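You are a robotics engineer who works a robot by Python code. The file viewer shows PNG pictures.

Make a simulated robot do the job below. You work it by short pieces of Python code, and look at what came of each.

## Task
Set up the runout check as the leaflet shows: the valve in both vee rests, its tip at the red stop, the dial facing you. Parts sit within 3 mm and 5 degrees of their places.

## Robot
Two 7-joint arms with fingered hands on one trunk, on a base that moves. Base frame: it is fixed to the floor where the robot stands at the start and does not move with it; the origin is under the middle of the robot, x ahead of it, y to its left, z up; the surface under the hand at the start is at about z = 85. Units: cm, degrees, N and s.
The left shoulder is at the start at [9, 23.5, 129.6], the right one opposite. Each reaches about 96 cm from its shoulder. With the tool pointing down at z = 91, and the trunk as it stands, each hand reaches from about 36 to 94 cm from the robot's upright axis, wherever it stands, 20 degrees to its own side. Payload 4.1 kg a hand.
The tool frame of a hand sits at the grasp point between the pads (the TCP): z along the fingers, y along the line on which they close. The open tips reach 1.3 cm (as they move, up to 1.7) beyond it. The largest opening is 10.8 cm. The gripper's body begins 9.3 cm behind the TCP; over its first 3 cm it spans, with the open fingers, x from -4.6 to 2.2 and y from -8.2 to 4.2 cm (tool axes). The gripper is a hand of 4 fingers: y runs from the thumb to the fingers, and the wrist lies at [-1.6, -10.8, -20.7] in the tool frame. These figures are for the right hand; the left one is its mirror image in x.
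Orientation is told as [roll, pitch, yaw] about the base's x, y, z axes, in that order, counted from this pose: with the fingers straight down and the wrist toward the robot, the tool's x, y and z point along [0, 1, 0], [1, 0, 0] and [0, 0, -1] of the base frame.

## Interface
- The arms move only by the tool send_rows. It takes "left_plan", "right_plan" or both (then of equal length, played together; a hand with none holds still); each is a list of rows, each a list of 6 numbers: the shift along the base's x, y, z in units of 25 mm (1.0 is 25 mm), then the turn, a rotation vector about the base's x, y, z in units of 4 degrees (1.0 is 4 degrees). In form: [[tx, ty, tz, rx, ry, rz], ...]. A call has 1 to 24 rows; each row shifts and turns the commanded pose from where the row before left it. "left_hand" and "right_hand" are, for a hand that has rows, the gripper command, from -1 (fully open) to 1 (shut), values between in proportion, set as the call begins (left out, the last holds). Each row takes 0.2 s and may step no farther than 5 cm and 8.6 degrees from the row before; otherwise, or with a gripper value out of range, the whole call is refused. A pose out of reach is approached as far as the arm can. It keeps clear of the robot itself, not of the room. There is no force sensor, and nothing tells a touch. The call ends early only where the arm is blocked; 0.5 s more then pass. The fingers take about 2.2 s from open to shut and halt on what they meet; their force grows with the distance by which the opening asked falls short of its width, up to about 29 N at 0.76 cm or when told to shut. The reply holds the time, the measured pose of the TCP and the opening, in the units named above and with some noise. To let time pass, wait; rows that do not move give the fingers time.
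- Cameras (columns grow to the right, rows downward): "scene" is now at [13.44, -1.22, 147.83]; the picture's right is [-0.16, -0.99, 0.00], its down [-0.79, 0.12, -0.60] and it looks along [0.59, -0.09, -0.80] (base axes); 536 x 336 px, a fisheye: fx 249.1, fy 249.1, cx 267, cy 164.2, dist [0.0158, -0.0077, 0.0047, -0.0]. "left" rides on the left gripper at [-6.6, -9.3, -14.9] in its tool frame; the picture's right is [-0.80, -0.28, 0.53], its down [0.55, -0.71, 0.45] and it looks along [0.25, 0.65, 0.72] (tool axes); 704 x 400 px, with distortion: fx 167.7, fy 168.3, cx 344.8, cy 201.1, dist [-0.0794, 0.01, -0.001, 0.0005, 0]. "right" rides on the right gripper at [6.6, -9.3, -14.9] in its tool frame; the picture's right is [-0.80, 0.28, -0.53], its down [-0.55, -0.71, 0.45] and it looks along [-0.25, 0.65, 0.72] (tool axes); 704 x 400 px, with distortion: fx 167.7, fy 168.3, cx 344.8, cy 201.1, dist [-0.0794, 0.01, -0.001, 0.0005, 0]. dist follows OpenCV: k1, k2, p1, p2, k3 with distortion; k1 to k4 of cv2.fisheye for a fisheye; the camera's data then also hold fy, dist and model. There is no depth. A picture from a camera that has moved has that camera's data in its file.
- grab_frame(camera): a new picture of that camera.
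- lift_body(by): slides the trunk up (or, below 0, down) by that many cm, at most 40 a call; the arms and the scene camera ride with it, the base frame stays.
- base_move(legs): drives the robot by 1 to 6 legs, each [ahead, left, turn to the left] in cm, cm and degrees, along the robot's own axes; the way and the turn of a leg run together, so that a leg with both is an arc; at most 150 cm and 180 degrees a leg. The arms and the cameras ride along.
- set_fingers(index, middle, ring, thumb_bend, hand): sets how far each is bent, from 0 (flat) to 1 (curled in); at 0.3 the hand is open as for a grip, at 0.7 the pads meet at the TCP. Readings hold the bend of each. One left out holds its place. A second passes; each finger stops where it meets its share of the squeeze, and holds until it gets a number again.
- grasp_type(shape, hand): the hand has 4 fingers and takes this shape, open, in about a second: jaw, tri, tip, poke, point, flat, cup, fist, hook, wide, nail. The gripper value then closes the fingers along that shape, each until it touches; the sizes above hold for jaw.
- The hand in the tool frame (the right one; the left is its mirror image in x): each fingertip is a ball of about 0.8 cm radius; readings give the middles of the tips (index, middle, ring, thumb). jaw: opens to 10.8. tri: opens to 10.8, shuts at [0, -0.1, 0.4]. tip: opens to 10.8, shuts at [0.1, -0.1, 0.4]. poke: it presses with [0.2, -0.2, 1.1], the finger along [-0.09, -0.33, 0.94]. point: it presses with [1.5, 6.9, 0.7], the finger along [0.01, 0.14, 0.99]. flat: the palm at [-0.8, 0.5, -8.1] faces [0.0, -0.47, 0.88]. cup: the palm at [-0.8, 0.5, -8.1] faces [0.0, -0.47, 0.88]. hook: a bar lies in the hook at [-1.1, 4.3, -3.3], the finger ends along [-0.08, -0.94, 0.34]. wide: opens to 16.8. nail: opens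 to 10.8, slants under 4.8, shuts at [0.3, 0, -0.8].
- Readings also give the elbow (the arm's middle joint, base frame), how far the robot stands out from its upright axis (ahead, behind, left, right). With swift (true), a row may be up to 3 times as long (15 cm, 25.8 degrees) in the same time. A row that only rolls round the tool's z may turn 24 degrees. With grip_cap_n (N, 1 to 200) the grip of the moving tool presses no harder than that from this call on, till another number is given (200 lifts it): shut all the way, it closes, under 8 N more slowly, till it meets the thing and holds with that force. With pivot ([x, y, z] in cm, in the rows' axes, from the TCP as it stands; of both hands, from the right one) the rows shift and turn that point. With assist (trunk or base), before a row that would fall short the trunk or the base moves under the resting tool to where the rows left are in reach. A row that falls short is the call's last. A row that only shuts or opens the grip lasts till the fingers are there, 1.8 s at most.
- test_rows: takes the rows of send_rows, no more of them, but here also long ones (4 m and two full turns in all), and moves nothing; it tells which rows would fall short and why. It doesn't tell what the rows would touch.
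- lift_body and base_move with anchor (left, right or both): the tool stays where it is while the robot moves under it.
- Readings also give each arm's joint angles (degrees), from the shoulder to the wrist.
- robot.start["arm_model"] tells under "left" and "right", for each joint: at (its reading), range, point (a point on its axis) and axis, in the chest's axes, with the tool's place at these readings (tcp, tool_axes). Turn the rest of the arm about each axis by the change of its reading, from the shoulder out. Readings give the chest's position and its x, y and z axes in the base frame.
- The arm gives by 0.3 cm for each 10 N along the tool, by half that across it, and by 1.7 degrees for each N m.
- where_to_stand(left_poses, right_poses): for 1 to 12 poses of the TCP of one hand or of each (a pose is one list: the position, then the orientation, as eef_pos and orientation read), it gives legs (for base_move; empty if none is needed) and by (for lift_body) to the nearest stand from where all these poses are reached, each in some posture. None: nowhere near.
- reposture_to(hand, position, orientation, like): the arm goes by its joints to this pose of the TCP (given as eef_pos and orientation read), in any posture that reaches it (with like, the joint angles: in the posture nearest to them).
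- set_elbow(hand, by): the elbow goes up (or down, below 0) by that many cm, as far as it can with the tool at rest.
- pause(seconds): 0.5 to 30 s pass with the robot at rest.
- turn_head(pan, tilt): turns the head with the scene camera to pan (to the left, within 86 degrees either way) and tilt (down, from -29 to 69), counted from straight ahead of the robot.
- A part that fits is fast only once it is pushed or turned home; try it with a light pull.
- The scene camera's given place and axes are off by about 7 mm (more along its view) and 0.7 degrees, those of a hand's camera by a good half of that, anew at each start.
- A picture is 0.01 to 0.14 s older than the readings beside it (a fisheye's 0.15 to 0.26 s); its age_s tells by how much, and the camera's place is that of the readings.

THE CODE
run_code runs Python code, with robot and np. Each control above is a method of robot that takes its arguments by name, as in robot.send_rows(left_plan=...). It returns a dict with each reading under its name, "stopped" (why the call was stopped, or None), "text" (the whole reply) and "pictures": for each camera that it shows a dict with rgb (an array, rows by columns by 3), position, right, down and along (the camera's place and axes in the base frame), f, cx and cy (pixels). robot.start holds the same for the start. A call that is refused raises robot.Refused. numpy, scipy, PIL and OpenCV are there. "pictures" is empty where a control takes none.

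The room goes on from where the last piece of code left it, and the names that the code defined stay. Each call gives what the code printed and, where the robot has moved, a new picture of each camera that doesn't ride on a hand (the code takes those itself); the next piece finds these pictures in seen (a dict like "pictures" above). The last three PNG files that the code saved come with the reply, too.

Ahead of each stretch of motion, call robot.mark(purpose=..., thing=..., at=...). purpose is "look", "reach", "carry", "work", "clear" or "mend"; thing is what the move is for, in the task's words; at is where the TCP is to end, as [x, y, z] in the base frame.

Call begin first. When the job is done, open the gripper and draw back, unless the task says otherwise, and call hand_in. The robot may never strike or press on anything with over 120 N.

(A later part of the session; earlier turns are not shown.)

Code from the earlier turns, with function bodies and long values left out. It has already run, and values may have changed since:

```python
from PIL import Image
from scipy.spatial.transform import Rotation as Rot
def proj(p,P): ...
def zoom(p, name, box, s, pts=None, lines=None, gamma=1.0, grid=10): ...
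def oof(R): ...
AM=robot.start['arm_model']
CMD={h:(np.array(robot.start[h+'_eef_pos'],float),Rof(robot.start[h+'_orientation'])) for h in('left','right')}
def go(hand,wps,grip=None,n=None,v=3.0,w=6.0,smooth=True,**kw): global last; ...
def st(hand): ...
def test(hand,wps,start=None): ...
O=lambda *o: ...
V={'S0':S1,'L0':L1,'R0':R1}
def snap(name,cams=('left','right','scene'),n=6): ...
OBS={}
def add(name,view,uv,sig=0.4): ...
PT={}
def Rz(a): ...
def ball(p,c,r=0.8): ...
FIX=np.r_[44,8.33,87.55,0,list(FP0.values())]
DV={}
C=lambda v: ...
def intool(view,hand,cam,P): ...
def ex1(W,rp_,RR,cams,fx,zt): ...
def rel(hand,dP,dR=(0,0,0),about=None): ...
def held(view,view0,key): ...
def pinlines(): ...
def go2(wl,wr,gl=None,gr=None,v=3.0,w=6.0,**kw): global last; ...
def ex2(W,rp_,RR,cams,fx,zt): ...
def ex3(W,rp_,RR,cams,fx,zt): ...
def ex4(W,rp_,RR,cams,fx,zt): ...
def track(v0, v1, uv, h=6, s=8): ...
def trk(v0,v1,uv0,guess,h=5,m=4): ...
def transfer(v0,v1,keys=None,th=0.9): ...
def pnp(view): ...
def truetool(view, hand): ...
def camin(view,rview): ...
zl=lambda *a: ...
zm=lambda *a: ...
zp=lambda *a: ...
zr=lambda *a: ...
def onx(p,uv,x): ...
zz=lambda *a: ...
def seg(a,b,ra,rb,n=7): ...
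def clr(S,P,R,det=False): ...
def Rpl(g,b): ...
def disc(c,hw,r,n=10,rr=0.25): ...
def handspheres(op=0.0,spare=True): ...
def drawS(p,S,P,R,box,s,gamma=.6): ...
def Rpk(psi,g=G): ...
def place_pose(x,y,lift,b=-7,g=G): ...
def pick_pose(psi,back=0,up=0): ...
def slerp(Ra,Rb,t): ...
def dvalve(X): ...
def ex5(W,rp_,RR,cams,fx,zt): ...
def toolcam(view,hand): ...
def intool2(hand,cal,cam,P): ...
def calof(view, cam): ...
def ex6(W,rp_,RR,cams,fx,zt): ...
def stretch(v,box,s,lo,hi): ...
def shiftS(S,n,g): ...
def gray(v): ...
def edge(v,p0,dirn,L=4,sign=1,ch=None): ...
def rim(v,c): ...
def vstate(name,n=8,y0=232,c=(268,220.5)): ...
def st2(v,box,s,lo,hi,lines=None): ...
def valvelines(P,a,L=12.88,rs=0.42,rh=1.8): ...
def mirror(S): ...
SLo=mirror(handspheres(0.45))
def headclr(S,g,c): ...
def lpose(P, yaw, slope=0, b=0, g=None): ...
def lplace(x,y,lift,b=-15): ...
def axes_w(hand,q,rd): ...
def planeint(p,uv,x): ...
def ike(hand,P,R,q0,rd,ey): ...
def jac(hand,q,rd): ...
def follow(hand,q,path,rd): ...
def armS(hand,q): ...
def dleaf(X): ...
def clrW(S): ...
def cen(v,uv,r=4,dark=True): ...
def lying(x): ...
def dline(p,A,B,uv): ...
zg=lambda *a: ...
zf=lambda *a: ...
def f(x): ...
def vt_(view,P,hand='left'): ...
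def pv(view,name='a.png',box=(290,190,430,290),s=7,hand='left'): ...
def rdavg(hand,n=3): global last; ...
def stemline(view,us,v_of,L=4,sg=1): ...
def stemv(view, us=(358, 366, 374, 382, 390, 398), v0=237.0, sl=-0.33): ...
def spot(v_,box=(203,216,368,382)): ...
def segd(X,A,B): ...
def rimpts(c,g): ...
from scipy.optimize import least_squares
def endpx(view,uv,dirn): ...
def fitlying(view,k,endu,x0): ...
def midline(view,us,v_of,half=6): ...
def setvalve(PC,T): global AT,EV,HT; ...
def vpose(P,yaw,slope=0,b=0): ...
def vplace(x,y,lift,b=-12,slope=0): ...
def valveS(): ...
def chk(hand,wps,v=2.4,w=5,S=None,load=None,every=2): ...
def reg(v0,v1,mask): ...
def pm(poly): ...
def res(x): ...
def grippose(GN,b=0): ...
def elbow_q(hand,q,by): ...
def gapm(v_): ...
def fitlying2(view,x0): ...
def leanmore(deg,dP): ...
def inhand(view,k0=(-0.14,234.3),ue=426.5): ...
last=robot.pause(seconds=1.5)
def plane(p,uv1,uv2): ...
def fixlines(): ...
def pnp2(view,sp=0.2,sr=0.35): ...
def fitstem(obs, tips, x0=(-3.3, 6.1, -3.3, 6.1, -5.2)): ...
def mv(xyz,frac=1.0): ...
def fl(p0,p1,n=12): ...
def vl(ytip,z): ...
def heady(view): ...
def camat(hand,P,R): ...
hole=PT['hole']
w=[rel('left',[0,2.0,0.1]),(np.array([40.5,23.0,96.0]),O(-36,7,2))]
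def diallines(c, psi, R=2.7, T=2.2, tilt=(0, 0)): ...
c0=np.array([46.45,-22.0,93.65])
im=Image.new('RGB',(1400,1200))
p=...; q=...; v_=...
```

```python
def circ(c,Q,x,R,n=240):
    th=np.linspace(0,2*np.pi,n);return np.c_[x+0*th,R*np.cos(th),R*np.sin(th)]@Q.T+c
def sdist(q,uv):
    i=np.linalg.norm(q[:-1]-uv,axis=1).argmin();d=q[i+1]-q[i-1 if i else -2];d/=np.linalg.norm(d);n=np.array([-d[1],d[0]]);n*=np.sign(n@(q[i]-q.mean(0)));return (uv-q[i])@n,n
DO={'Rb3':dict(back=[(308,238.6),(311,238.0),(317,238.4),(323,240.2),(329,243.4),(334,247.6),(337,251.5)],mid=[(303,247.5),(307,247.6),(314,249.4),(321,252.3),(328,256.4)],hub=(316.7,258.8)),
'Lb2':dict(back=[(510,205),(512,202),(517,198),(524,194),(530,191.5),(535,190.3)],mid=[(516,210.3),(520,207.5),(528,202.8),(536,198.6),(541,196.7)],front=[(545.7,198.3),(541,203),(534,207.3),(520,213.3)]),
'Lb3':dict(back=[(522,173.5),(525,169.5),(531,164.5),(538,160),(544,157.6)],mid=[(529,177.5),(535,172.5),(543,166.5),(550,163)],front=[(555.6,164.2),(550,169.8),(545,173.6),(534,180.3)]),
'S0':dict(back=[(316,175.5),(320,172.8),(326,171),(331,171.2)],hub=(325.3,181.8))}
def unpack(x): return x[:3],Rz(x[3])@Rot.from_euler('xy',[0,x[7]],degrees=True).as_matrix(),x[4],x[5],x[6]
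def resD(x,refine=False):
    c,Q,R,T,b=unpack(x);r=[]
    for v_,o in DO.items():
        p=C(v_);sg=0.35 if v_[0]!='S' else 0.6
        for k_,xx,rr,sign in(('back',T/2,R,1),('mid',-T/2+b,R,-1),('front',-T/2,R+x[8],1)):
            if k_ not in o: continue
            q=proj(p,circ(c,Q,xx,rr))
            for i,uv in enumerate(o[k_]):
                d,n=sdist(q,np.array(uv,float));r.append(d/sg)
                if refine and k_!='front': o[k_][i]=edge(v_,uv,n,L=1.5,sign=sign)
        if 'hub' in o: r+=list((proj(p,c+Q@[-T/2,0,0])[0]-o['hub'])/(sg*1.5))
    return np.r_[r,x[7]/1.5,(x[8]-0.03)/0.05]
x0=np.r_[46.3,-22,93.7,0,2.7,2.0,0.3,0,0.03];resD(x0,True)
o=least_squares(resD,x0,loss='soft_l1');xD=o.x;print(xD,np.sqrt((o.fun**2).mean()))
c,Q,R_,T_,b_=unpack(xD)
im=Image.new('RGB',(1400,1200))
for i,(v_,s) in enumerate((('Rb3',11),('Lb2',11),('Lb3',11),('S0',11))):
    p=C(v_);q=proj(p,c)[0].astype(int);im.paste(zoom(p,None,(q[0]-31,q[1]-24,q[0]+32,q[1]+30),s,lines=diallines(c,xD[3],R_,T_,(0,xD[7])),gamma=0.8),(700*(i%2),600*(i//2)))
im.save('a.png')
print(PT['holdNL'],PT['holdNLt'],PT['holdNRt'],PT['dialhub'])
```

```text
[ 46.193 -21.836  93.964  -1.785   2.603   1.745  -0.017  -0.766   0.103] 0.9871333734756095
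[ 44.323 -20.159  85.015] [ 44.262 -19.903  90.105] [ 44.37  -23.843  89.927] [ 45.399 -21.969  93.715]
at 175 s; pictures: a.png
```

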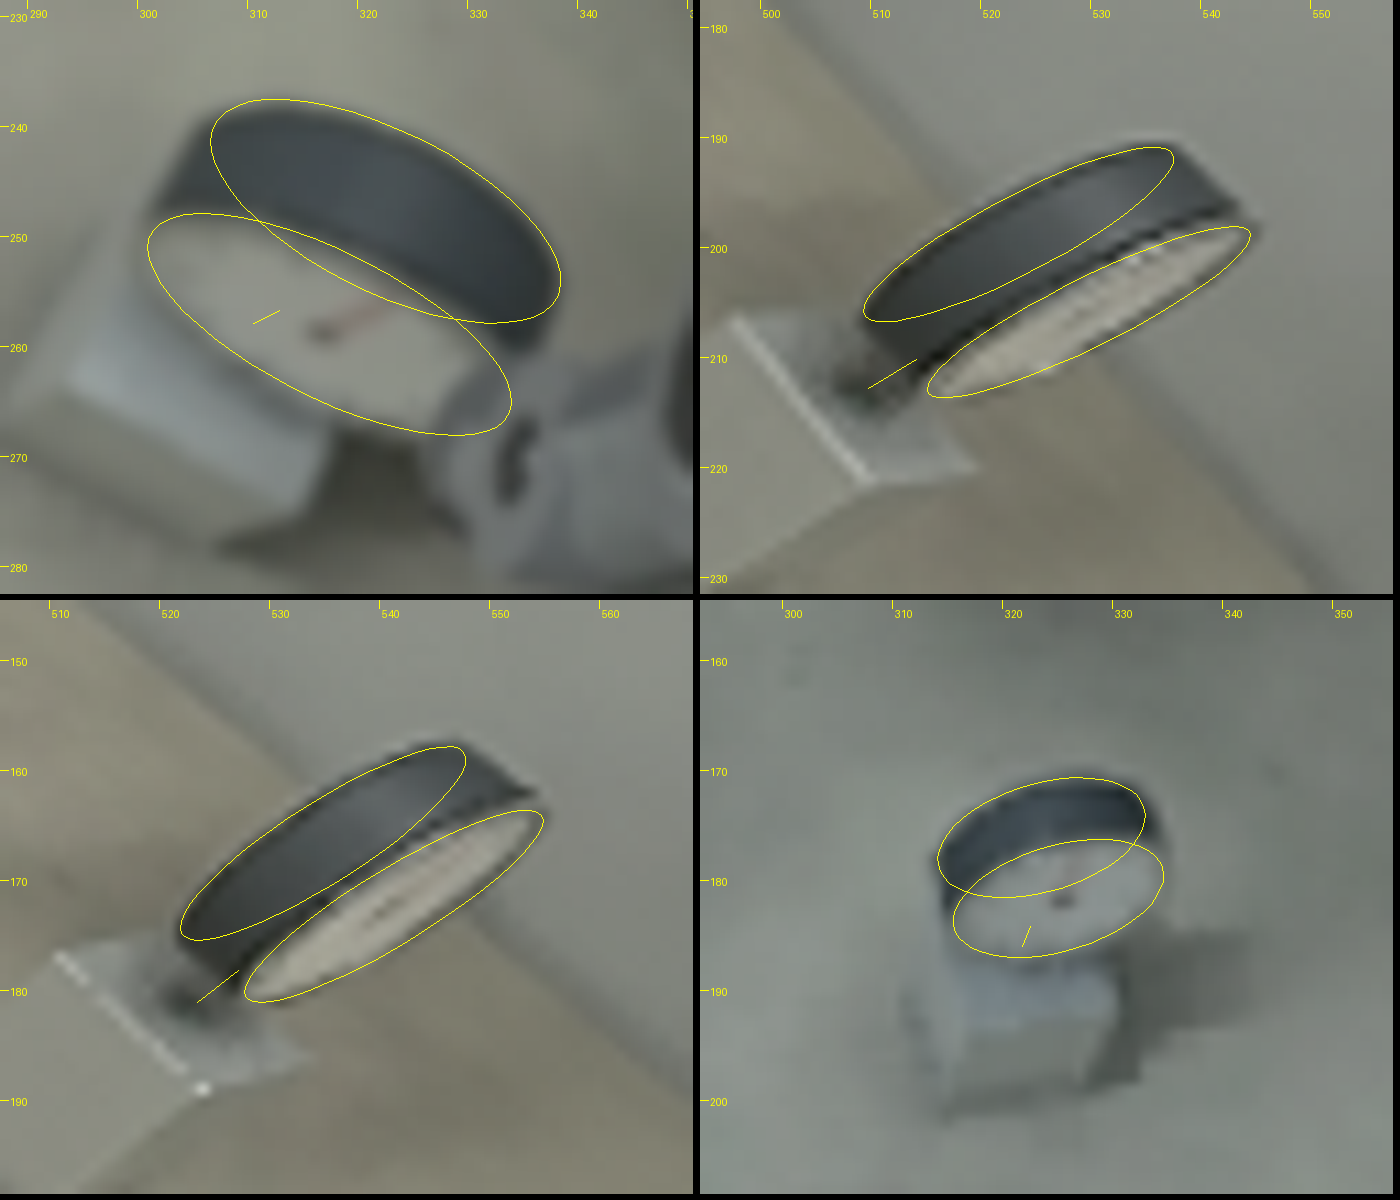

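```python
DC=np.array([46.2,-21.88,93.9]);psi=-1.8
SR=SLo.copy();SR[:,0]*=-1
gz=0.6  # crease height above the dial centre
Pg=DC+[0,0,gz+0.2];Rg=O(0,0,psi)
hole=PT['hole'];dz=hole[2]-90.0
Pseat=np.r_[hole[:2],Pg[2]+dz];Rs_=O(0,0,FIX[3]);print(Pg,Pseat)
w=[(Pg,Rg),(Pg+[0,0,5.5],Rg),(Pg+[-0.3,5,9.8],Rg),(Pseat+[0,-8,5.6],Rs_),(Pseat+[0,0,5.2],Rs_),(Pseat,Rs_)]
chk('right',w,S=SR,every=2)
test('right',w)
print(last['right_joint angles'],AM['right']['range'])
```

```text
[ 46.2  -21.88  94.7 ] [ 44.014   8.206 101.272]
[ 46.3 -21.6  99. ] [0. 0. 1.] [ -4.  17. -25. 132.  -3. -89.  28.] [  8. -34. 104.] load None hand (13.1, 44.3) arm (17.1, 46.3)
[ 46.2 -21.8  95.7] [ 0.  0. -0.] [ -6.  16. -26. 128.  -6. -82.  29.] [  6. -33. 104.] load None hand (9.8, 43.4) arm (16.7, 45.3)
[ 46.2 -21.9  94.9] [ 0.  0. -2.] [ -7.  15. -26. 127.  -7. -81.  30.] [  5. -33. 103.] load None hand (9.0, 43.0) arm (16.4, 44.9)
[ 46.2 -21.9  99.4] [ 0.  0. -2.] [ -4.  15. -25. 132.  -6. -90.  29.] [  8. -33. 103.] load None hand (13.4, 44.1) arm (17.0, 46.1)
[ 46.1 -19.9 102.9] [ 0.  0. -2.] [  0.  13. -27. 136.  -7. -98.  30.] [ 10. -31. 103.] load None hand (16.9, 43.5) arm (17.0, 45.7)
[ 45.8 -15.7 104.8] [ 0.  0. -2.] [   4.    9.  -32.  136.  -12. -104.   31.] [ 13. -28. 103.] load None hand (18.9, 39.7) arm (15.5, 43.5)
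[ 45.2 -11.3 105.8] [ 0.  0. -1.] [   6.    5.  -38.  135.  -17. -107.   33.] [ 14. -25. 103.] load None hand (17.0, 35.8) arm (14.7, 41.4)
[ 44.5  -6.5 106.5] [ 0.  0. -0.] [   8.    1.  -44.  132.  -22. -109.   36.] [ 15. -22. 103.] load None hand (14.7, 31.8) arm (14.4, 39.4)
[ 44.1  -1.8 106.8] [0. 0. 0.] [  10.   -3.  -49.  128.  -25. -110.   38.] [ 16. -19. 104.] load None hand (12.9, 27.8) arm (14.4, 37.6)
[ 44.    2.9 106.8] [0. 0. 1.] [  12.   -8.  -52.  122.  -27. -110.   41.] [ 17. -16. 104.] load None hand (10.4, 23.8) arm (14.7, 35.6)
[ 44.    7.4 106.6] [0. 0. 1.] [  13.  -12.  -55.  115.  -29. -109.   45.] [ 17. -13. 105.] load None hand (9.3, 20.2) arm (15.3, 34.0)
[ 44.    8.2 105.8] [0. 0. 1.] [  13.  -12.  -56.  113.  -29. -107.   46.] [ 17. -13. 105.] load None hand (8.5, 19.4) arm (15.4, 33.4)
[ 44.    8.2 102.7] [0. 0. 1.] [  11.  -10.  -56.  111.  -29. -103.   48.] [ 16. -15. 104.] load None hand (5.4, 18.4) arm (15.2, 32.2)
[ 44.    8.2 101.3] [0. 0. 1.] [  10.   -9.  -57.  110.  -29. -100.   49.] [ 15. -15. 104.] load None hand (4.0, 18.0) arm (15.2, 31.6)
26
every row is in reach
right fingertips at the last pose, as now bent (base frame): [[47.3, 8.5, 100.9], [43.4, 7.6, 106.4], [43.1, 5.8, 107.3], [40.3, 8.2, 101.0]]
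[-2.1, 16.8, -24.7, 134.4, -2.0, -91.7, 27.1] [[-66.0, 170.0], [-23.0, 147.0], [-147.0, 147.0], [2.0, 144.0], [-164.0, 164.0], [-115.0, 115.0], [-172.0, 172.0]]
at 175 s; pictures: scene
```

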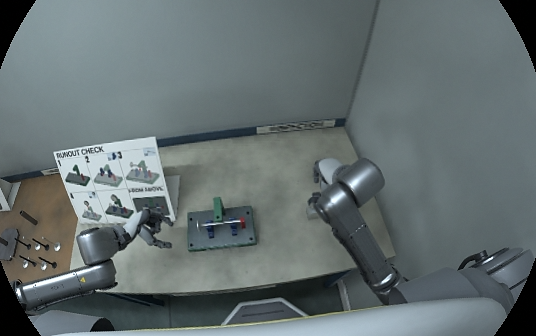

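```python
Pt,Rt=truetool('Rb3','right');print(Pt,oof(Rt),CMD['right'][0],oof(CMD['right'][1]))
P,R=CMD['right'];offR=P-Pt
tg=(Pg+np.array([0.05,0.03,0])+offR,Rg@Rt.T@R);print(tg[0],oof(tg[1]))
robot.mark(purpose='reach',thing='dial',at=list(np.round(tg[0],1)))
last=robot.grasp_type(shape='tri',hand='right');st('right')
go('right',[(tg[0]+[0,0,3.5],tg[1]),tg],grip=0.2,n=6,grip_cap_n=16)
snap('b4',n=8)
Pt,Rt=truetool('Rb4','right');print(Pt,oof(Rt));tp=np.array(last['right_fingertips'])@Rt.T+Pt;print(tp)
c,Q,R_,T_,b_=unpack(xD)
zoom(C('Rb4'),'a.png',(280,190,400,300),9,lines=diallines(c,xD[3],R_,T_,(0,xD[7])),gamma=0.8)
for k_ in ('position','right','down','along'): V['Lb4'][k_]=V['Lb3'][k_]
DV['Lb4']=DV['Lb3'];p=C('Lb4')
zoom(p,'b.png',(485,120,595,210),10,lines=[ball(p,t_) for t_ in tp[[0,1,3]]],gamma=0.8)
```

```text
[ 46.231 -21.555 101.011] [0.164 0.119 2.046] [ 46.4 -21.5 101. ] [0. 0. 2.]
[ 46.419 -21.795  94.689] [-0.164 -0.119 -1.846]
right t 176.4 pos [46.28, -21.29, 101.16] [-0.1, 0.0, 2.1] cmd [ 46.4 -21.5 101. ] [0. 0. 2.] open 10.36 tips [[0.82, 5.91, 0.4], [-0.97, 5.8, 0.44], [-2.67, -0.82, -5.98], [-0.72, -6.03, 0.16]] q [-2.1, 16.8, -24.7, 134.4, -2.0, -91.7, 27.1] elb [8.43, -33.61, 103.85] chest [-0.01, 0.15, 141.26] [-0.38, -0.22, 0.2]
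right t 178.7 pos [45.99, -21.49, 94.96] [-0.3, 0.0, -1.9] cmd [ 46.419 -21.795  94.689] [-0.164 -0.119 -1.846] open 4.44 tips [[0.92, 2.89, 0.4], [-0.9, 2.82, 0.37], [-2.67, -0.82, -5.98], [-0.23, -2.97, 0.3]] q [-6.8, 15.1, -25.9, 125.5, -7.7, -80.4, 29.9] elb [5.05, -32.78, 104.01] chest [-0.03, 0.15, 141.26] [-0.38, -0.22, 0.2]
[ 46.319 -21.761  94.666] [-0.295 -0.037 -1.67 ]
[[ 49.234 -20.928  94.263]
 [ 49.111 -22.745  94.302]
 [ 45.418 -24.376 100.659]
 [ 43.343 -21.906  94.365]]
at 179 s; pictures: scene, a.png, b.png
```

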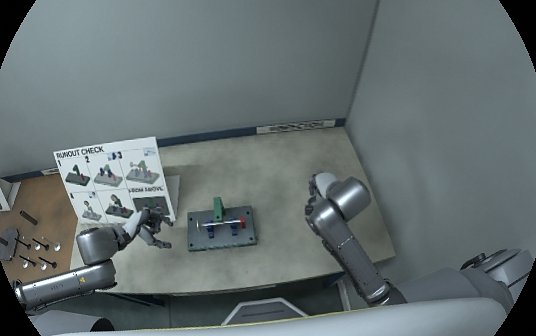

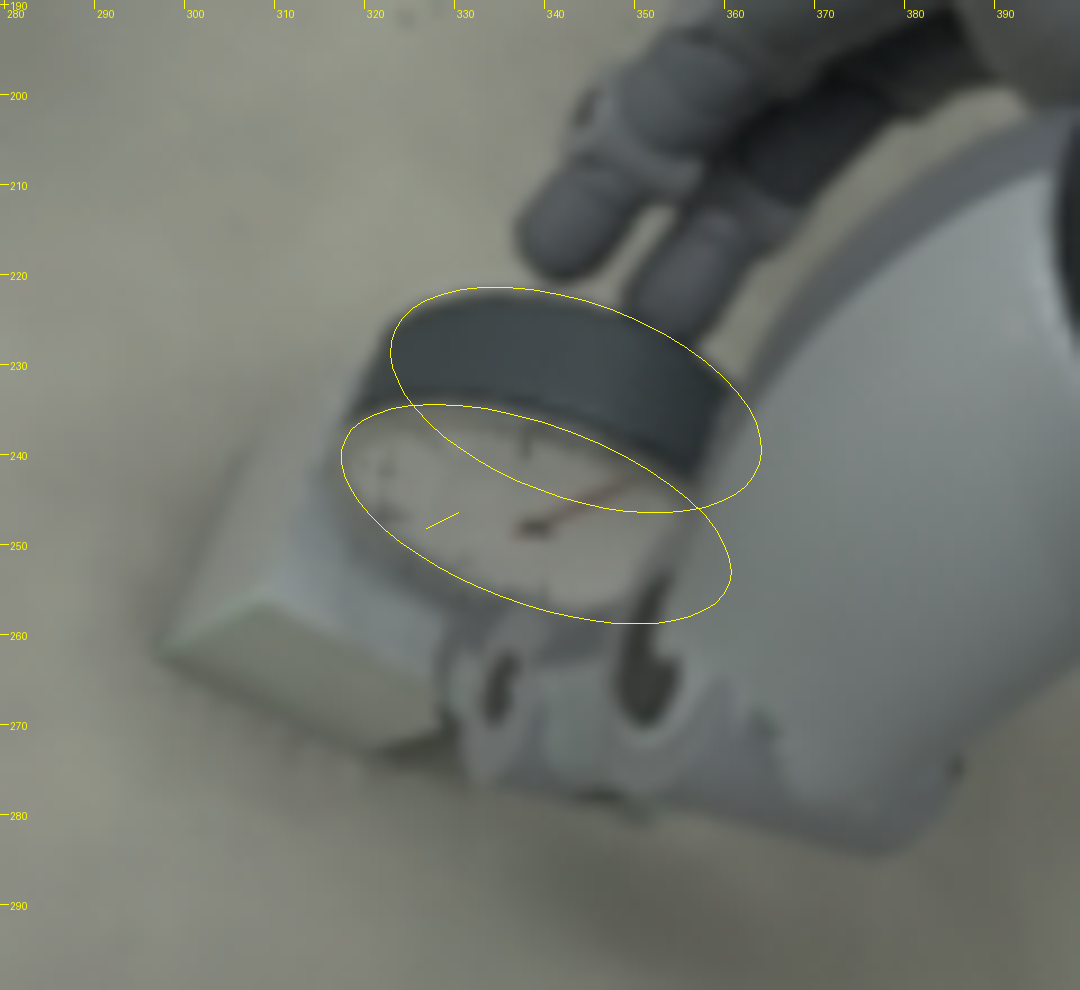

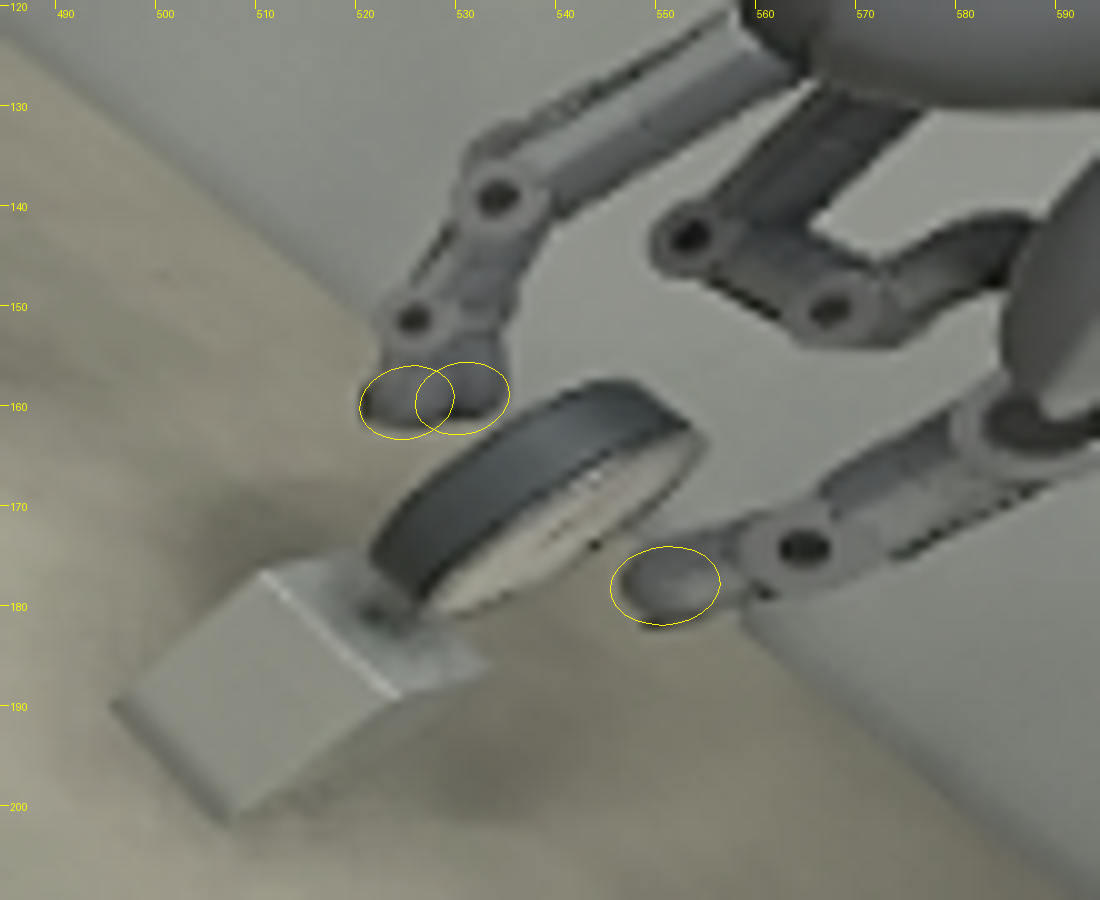

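```python
go('right',[rel('right',[-0.05,0,0])],grip=1.0,n=4,grip_cap_n=16)
snap('b5',n=8)
for k_ in ('position','right','down','along'): V['Lb5'][k_]=V['Lb3'][k_]
DV['Lb5']=DV['Lb3'];p=C('Lb5')
zoom(C('Rb5'),'a.png',(280,190,400,300),9,gamma=0.8)
zoom(p,'b.png',(485,120,595,210),10,lines=diallines(c,xD[3],R_,T_,(0,xD[7])),gamma=0.8)
```

```text
right t 181.2 pos [46.33, -21.56, 94.76] [-0.2, -0.1, -1.9] cmd [ 46.369 -21.795  94.689] [-0.164 -0.119 -1.846] open 1.22 tips [[0.93, 1.13, 0.56], [-0.93, 1.17, 0.43], [-2.7, -0.69, -6.84], [-0.09, -1.7, 0.31]] q [-6.8, 15.1, -25.9, 125.5, -7.7, -80.2, 29.9] elb [4.9, -32.82, 103.88] chest [0.02, 0.15, 141.26] [-0.38, -0.22, 0.2]
at 181 s; pictures: scene, a.png, b.png
```

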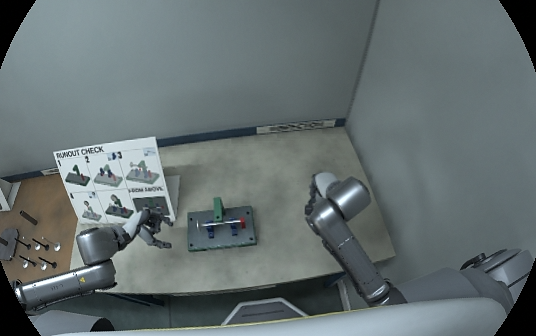

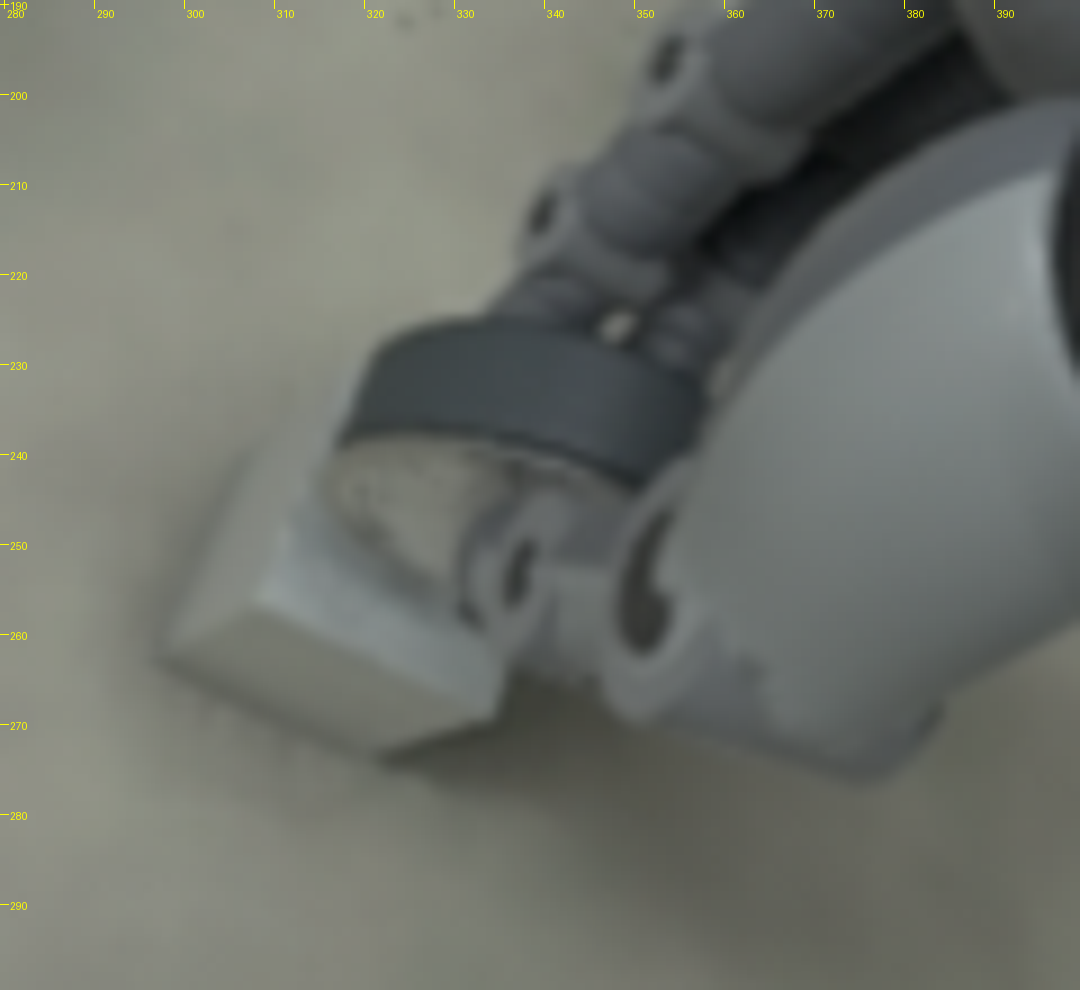

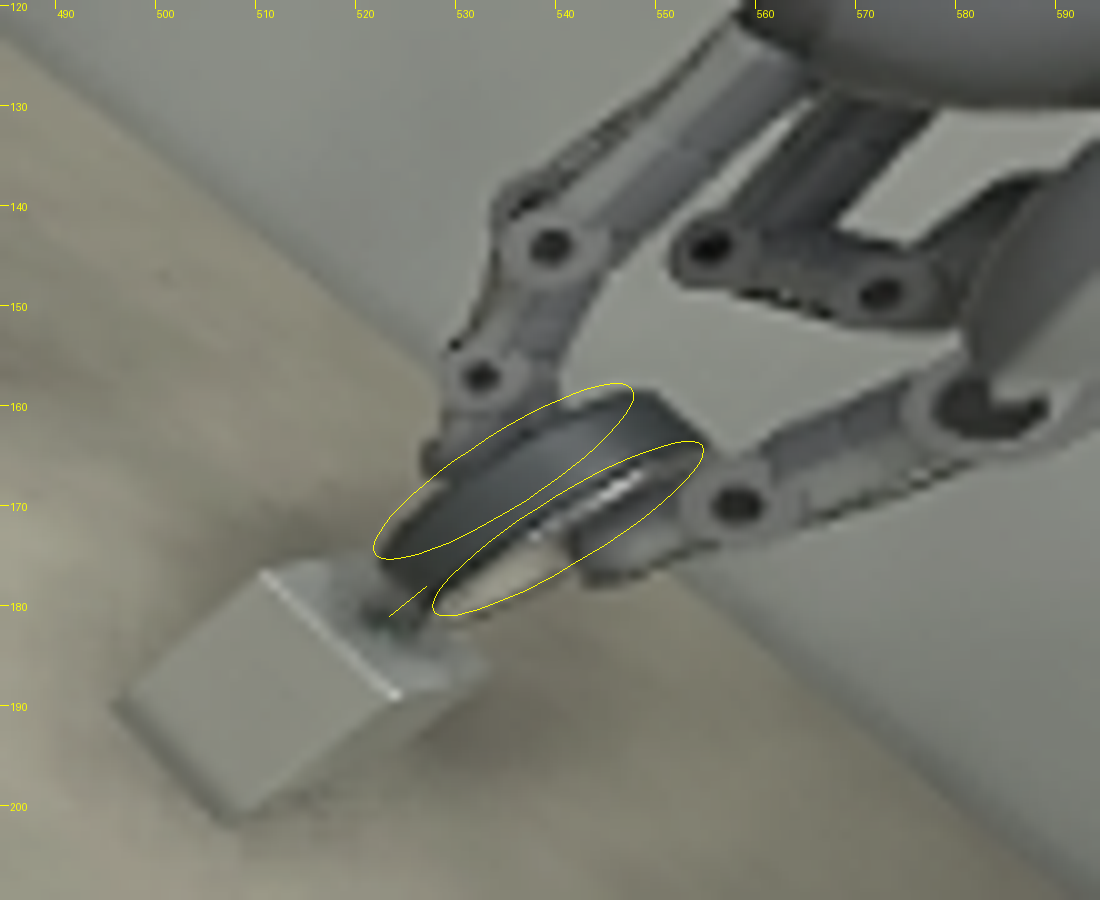

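```python
robot.mark(purpose='carry',thing='dial',at=list(np.round(Pseat,1)))
go('right',[rel('right',[0.25,0,0.35]),rel('right',[0.25,0,1.8])],n=4)
snap('b6',n=8)
for k_ in ('position','right','down','along'): V['Lb6'][k_]=V['Lb3'][k_]
DV['Lb6']=DV['Lb3'];p=C('Lb6')
zoom(C('Rb6'),'a.png',(280,190,400,300),9,gamma=0.8)
zoom(p,'b.png',(485,120,595,210),10,gamma=0.8)
```

```text
right t 182.5 pos [46.56, -21.4, 96.43] [-0.2, 0.0, -1.9] cmd [ 46.619 -21.795  96.489] [-0.164 -0.119 -1.846] open 1.22 tips [[0.93, 1.13, 0.56], [-0.93, 1.17, 0.43], [-2.73, -0.4, -7.1], [-0.09, -1.7, 0.31]] q [-5.4, 15.0, -25.5, 127.4, -6.9, -83.6, 29.5] elb [6.22, -32.77, 103.97] chest [-0.02, 0.15, 141.26] [-0.38, -0.22, 0.2]
at 183 s; pictures: scene, a.png, b.png
```

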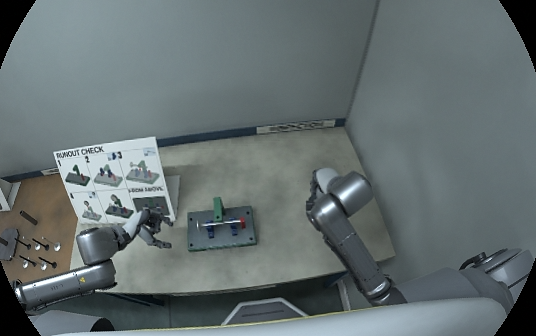

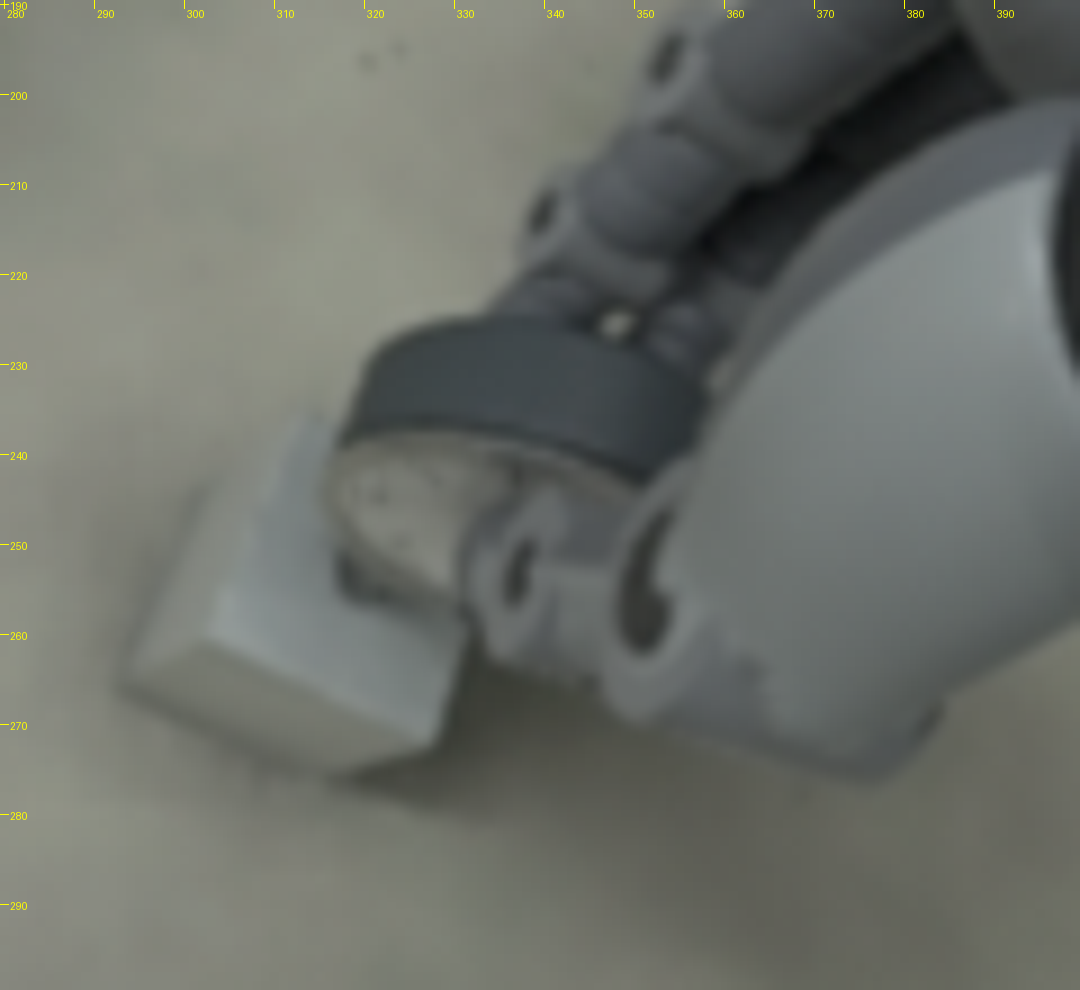

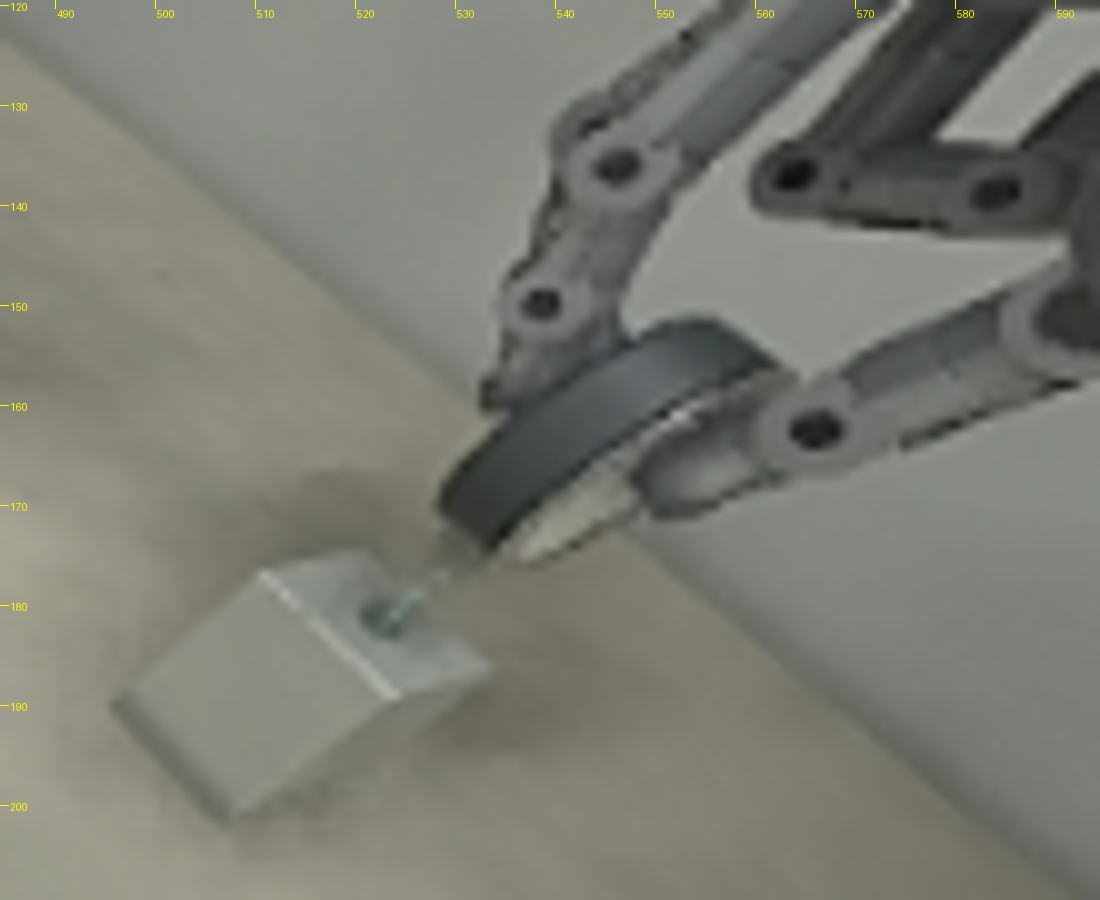

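```python
P,R=CMD['right']
Rs2=Rz(FIX[3]-psi)@R
Pa=np.array([hole[0]+0.28+0.15,hole[1]+0.05,Pseat[2]+5.6])
w=[(P+[0,0,4.0],R),(P+[-0.2,2.5,7.4],R),(Pa+[0.7,-15,0.1],Rs2),(Pa+[0,-3,0.1],Rs2),(Pa,Rs2)]
chk('right',w,S=SR,every=3,v=3)
go('right',w,n=18)
snap('b7',n=10)
for k_ in ('position','right','down','along'): V['Lb7'][k_]=V['Lb3'][k_]
DV['Lb7']=DV['Lb3'];p=C('Lb7')
zoom(C('Rb7'),'a.png',(260,205,380,315),9,gamma=0.8)
zoom(p,'b.png',(400,90,540,220),8,gamma=0.8)
zoom(C('Sb7'),'c.png',(170,150,270,260),9,gamma=0.8)
```

```text
[ 46.6 -21.8  97.9] [-0. -0. -2.] [ -4.  15. -25. 130.  -6. -87.  29.] [  7. -33. 103.] load None hand (12.0, 43.4) arm (16.6, 45.3)
[ 46.5 -20.  103.4] [-0. -0. -2.] [  1.  13. -27. 136.  -7. -99.  29.] [ 11. -31. 103.] load None hand (17.5, 43.4) arm (16.7, 45.6)
[ 45.7 -12.9 106.2] [-0. -0. -1.] [   7.    7.  -36.  136.  -15. -107.   32.] [ 15. -27. 103.] load None hand (18.4, 37.2) arm (14.6, 42.2)
[ 45.   -4.3 107. ] [-0. -0.  0.] [  10.   -1.  -46.  130.  -22. -110.   37.] [ 16. -21. 103.] load None hand (14.2, 29.6) arm (14.1, 38.2)
[ 44.5   3.2 107. ] [-0. -0.  0.] [  13.   -8.  -52.  121.  -27. -110.   42.] [ 17. -16. 104.] load None hand (10.4, 23.4) arm (14.6, 35.2)
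[ 44.4   8.3 106.9] [-0. -0.  0.] [  14.  -12.  -55.  114.  -29. -109.   45.] [ 18. -13. 105.] load None hand (9.6, 19.4) arm (15.4, 33.5)
16
right t 186.6 pos [44.45, 8.84, 106.9] [-0.2, -0.2, 0.4] cmd [ 44.444   8.256 106.872] [-0.164 -0.119  0.488] open 1.18 tips [[1.0, 1.09, 0.51], [-0.93, 1.17, 0.43], [-2.73, -0.4, -7.1], [0.03, -1.74, 0.18]] q [26.1, -1.7, -62.8, 116.8, -14.3, -114.7, 63.2] elb [24.94, -18.68, 107.08] chest [0.28, 0.16, 141.21] [-0.38, -0.22, 0.2]
at 187 s; pictures: scene, a.png, b.png, c.png
```

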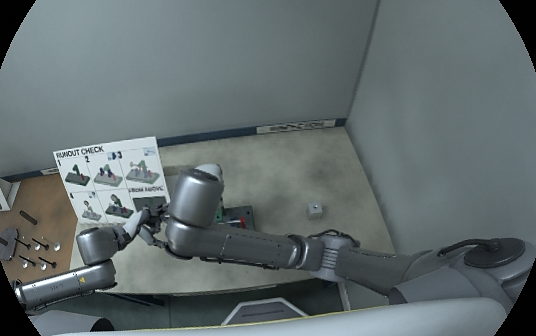

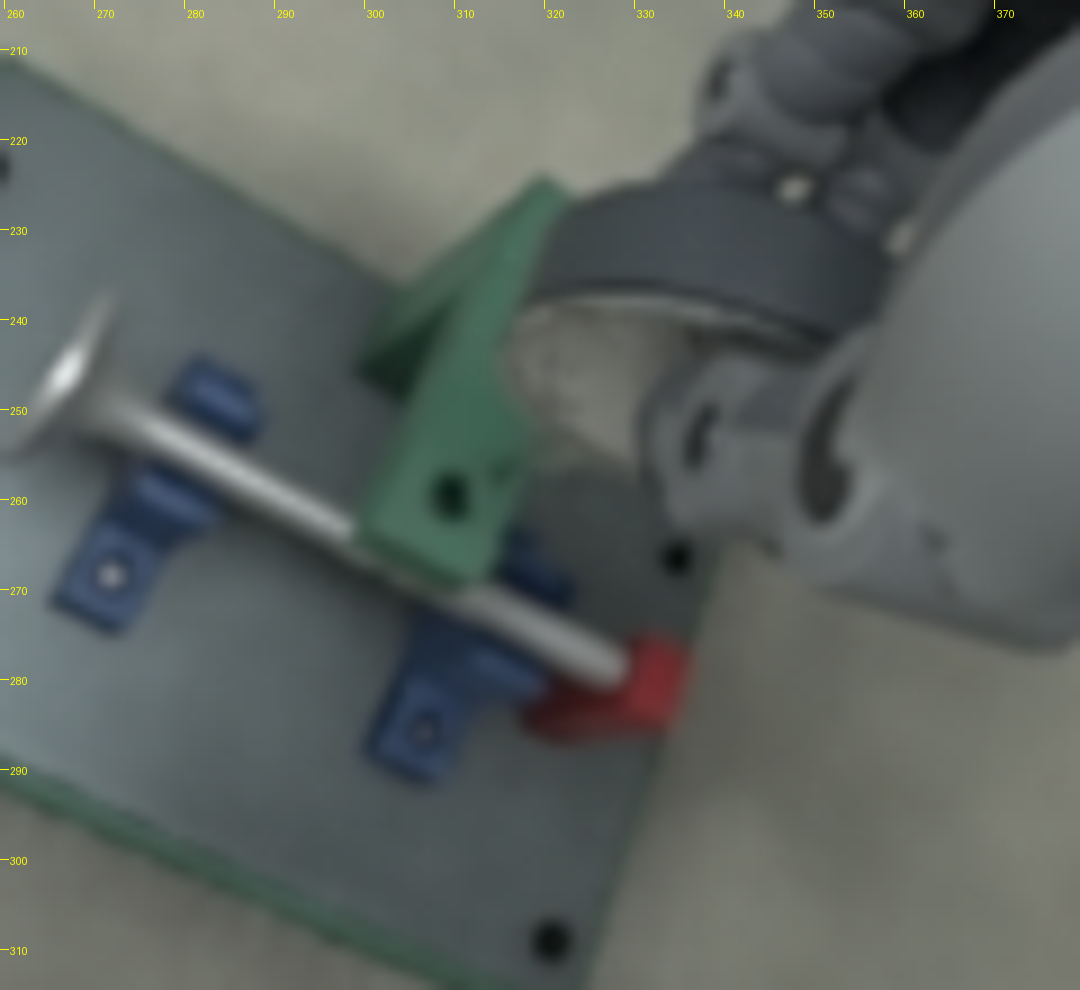

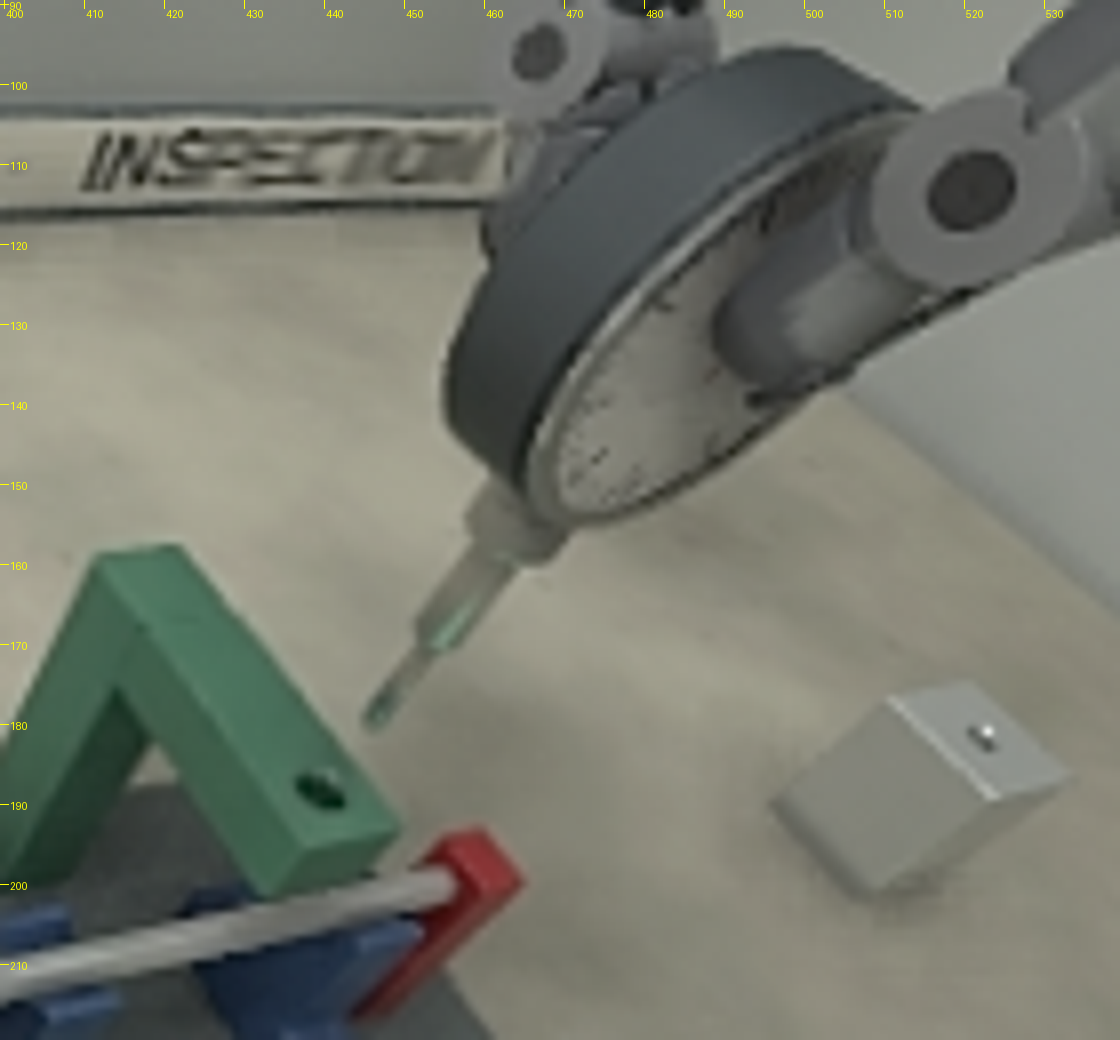

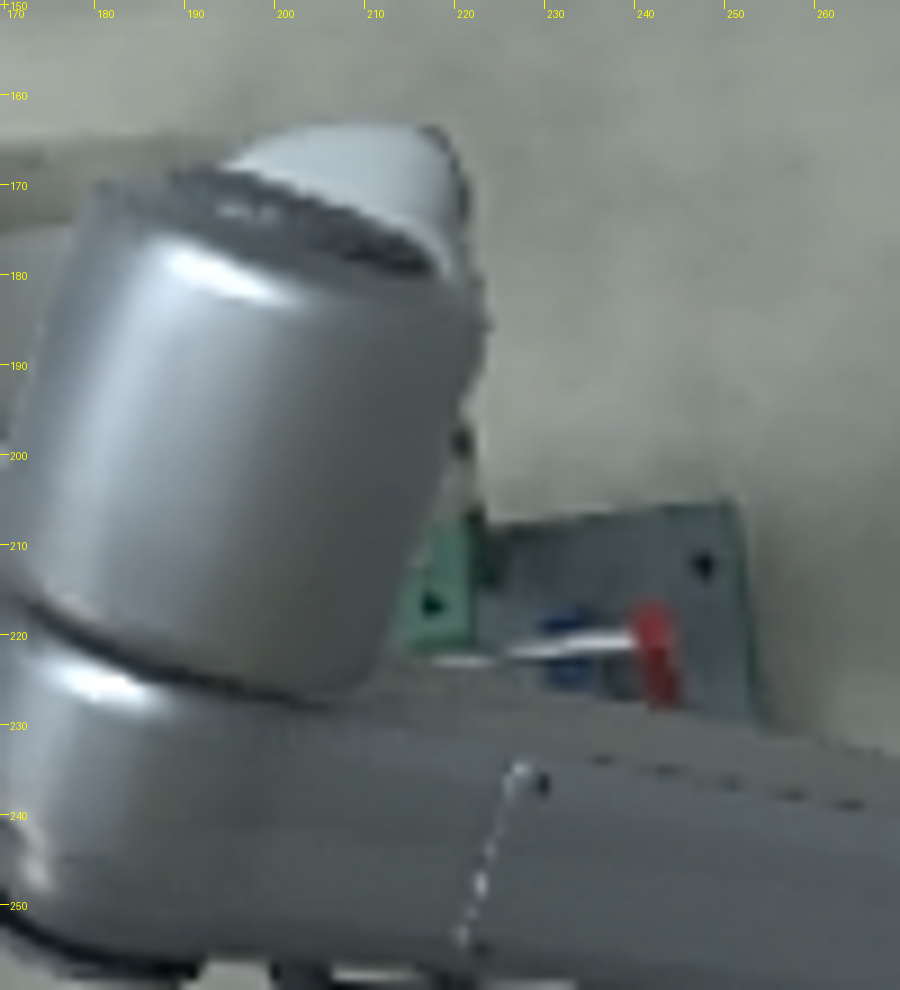

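```python
v_='Lb7'
transfer('Lb3','Lb7',['hole','screwNR','screwNL','armNL','armNR','redNR','redFR','pinNLt','pinNRt'],0.8)
add('armFL',v_,(411.2,158.6),0.7);add('armFR',v_,(421.8,157.3),0.7);pnp2(v_)
v_='Rb7'
q=proj(C(v_),np.array([PT[k] for k in('screwFL','screwNL','screwFR','screwNR','hole')]));print(q)
for k_,uv,r in(('hole',(309.7,259.7),4),('screwNR',(320.8,309),4),('screwFR',(334.8,266.5),3),('screwFL',(258.7,223),3),('screwNL',q[1]+([309.7,259.7]-q[4]),4)): add(k_,v_,cen(v_,uv,r),0.3);print(k_,OBS[k_][v_][0])
for k_,uv in dict(armFL=(319.8,223.6),armNL=(298.8,264.5),armNR=(310.7,270.3),pinNLt=(271.9,268.4),pinNRt=(306.6,285.8)).items(): add(k_,v_,uv,0.8)
pnp2(v_,0.25,0.4)
st2('Lb7',(430,140,480,200),16,60,190).save('a.png')
p=C('Rb7');im=Image.new('RGB',(1500,750));im.paste(zoom(p,None,(300,243,330,273),25,gamma=0.8),(0,0))
p2=dict(p);ch=p['rgb'][...,0].astype(float);p2['rgb']=np.repeat(np.clip((ch-30)/90*255,0,255).astype(np.uint8)[...,None],3,2);im.paste(zoom(p2,None,(300,243,330,273),25),(750,0));im.save('b.png')
```

```text
hole [0.1 0.1] 0.97; screwNR [0.  0.1] 1.0; screwNL [0.1 0.1] 0.98; armNL [0.1 0.1] 0.97; armNR [0.  0.2] 0.98; redNR [0.1 0.2] 0.99; redFR [0.  0.1] 0.99; pinNLt [0.  0.2] 0.94; pinNRt [0.1 0.1] 0.96; 
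Lb7 11 [ 0.217 -0.039  0.084  0.018  0.087 -0.081] rms 0.42 {'screwNR': [-0.0, -0.0], 'hole': [-0.2, -0.0], 'redFR': [-0.2, 0.1], 'armNL': [0.7, 0.1], 'armNR': [0.5, 0.0], 'redNR': [-0.1, -0.1], 'armFR': [0.3, 0.2], 'armFL': [-0.4, 0.2], 'pinNLt': [0.3, -0.1], 'pinNRt': [0.2, 0.0], 'screwNL': [0.0, -0.0]}
[[258.304 222.865]
 [227.802 264.226]
 [334.764 266.283]
 [320.556 308.837]
 [309.55  259.474]]
hole [309.686 259.664]
screwNR [320.812 309.191]
screwFR [334.76  266.604]
screwFL [258.237 223.223]
screwNL [227.383 264.209]
Rb7 10 [ 0.006 -0.004  0.088  0.046 -0.043 -0.031] rms 0.9 {'screwFR': [0.0, -0.0], 'screwFL': [-0.0, -0.2], 'screwNR': [-0.3, 0.1], 'hole': [-0.2, 0.1], 'armNL': [1.9, -1.6], 'armNR': [1.9, -1.0], 'armFL': [-0.6, -0.1], 'pinNLt': [0.0, -0.3], 'pinNRt': [0.5, -0.0], 'screwNL': [0.2, 0.3]}
at 187 s; pictures: a.png, b.png
```

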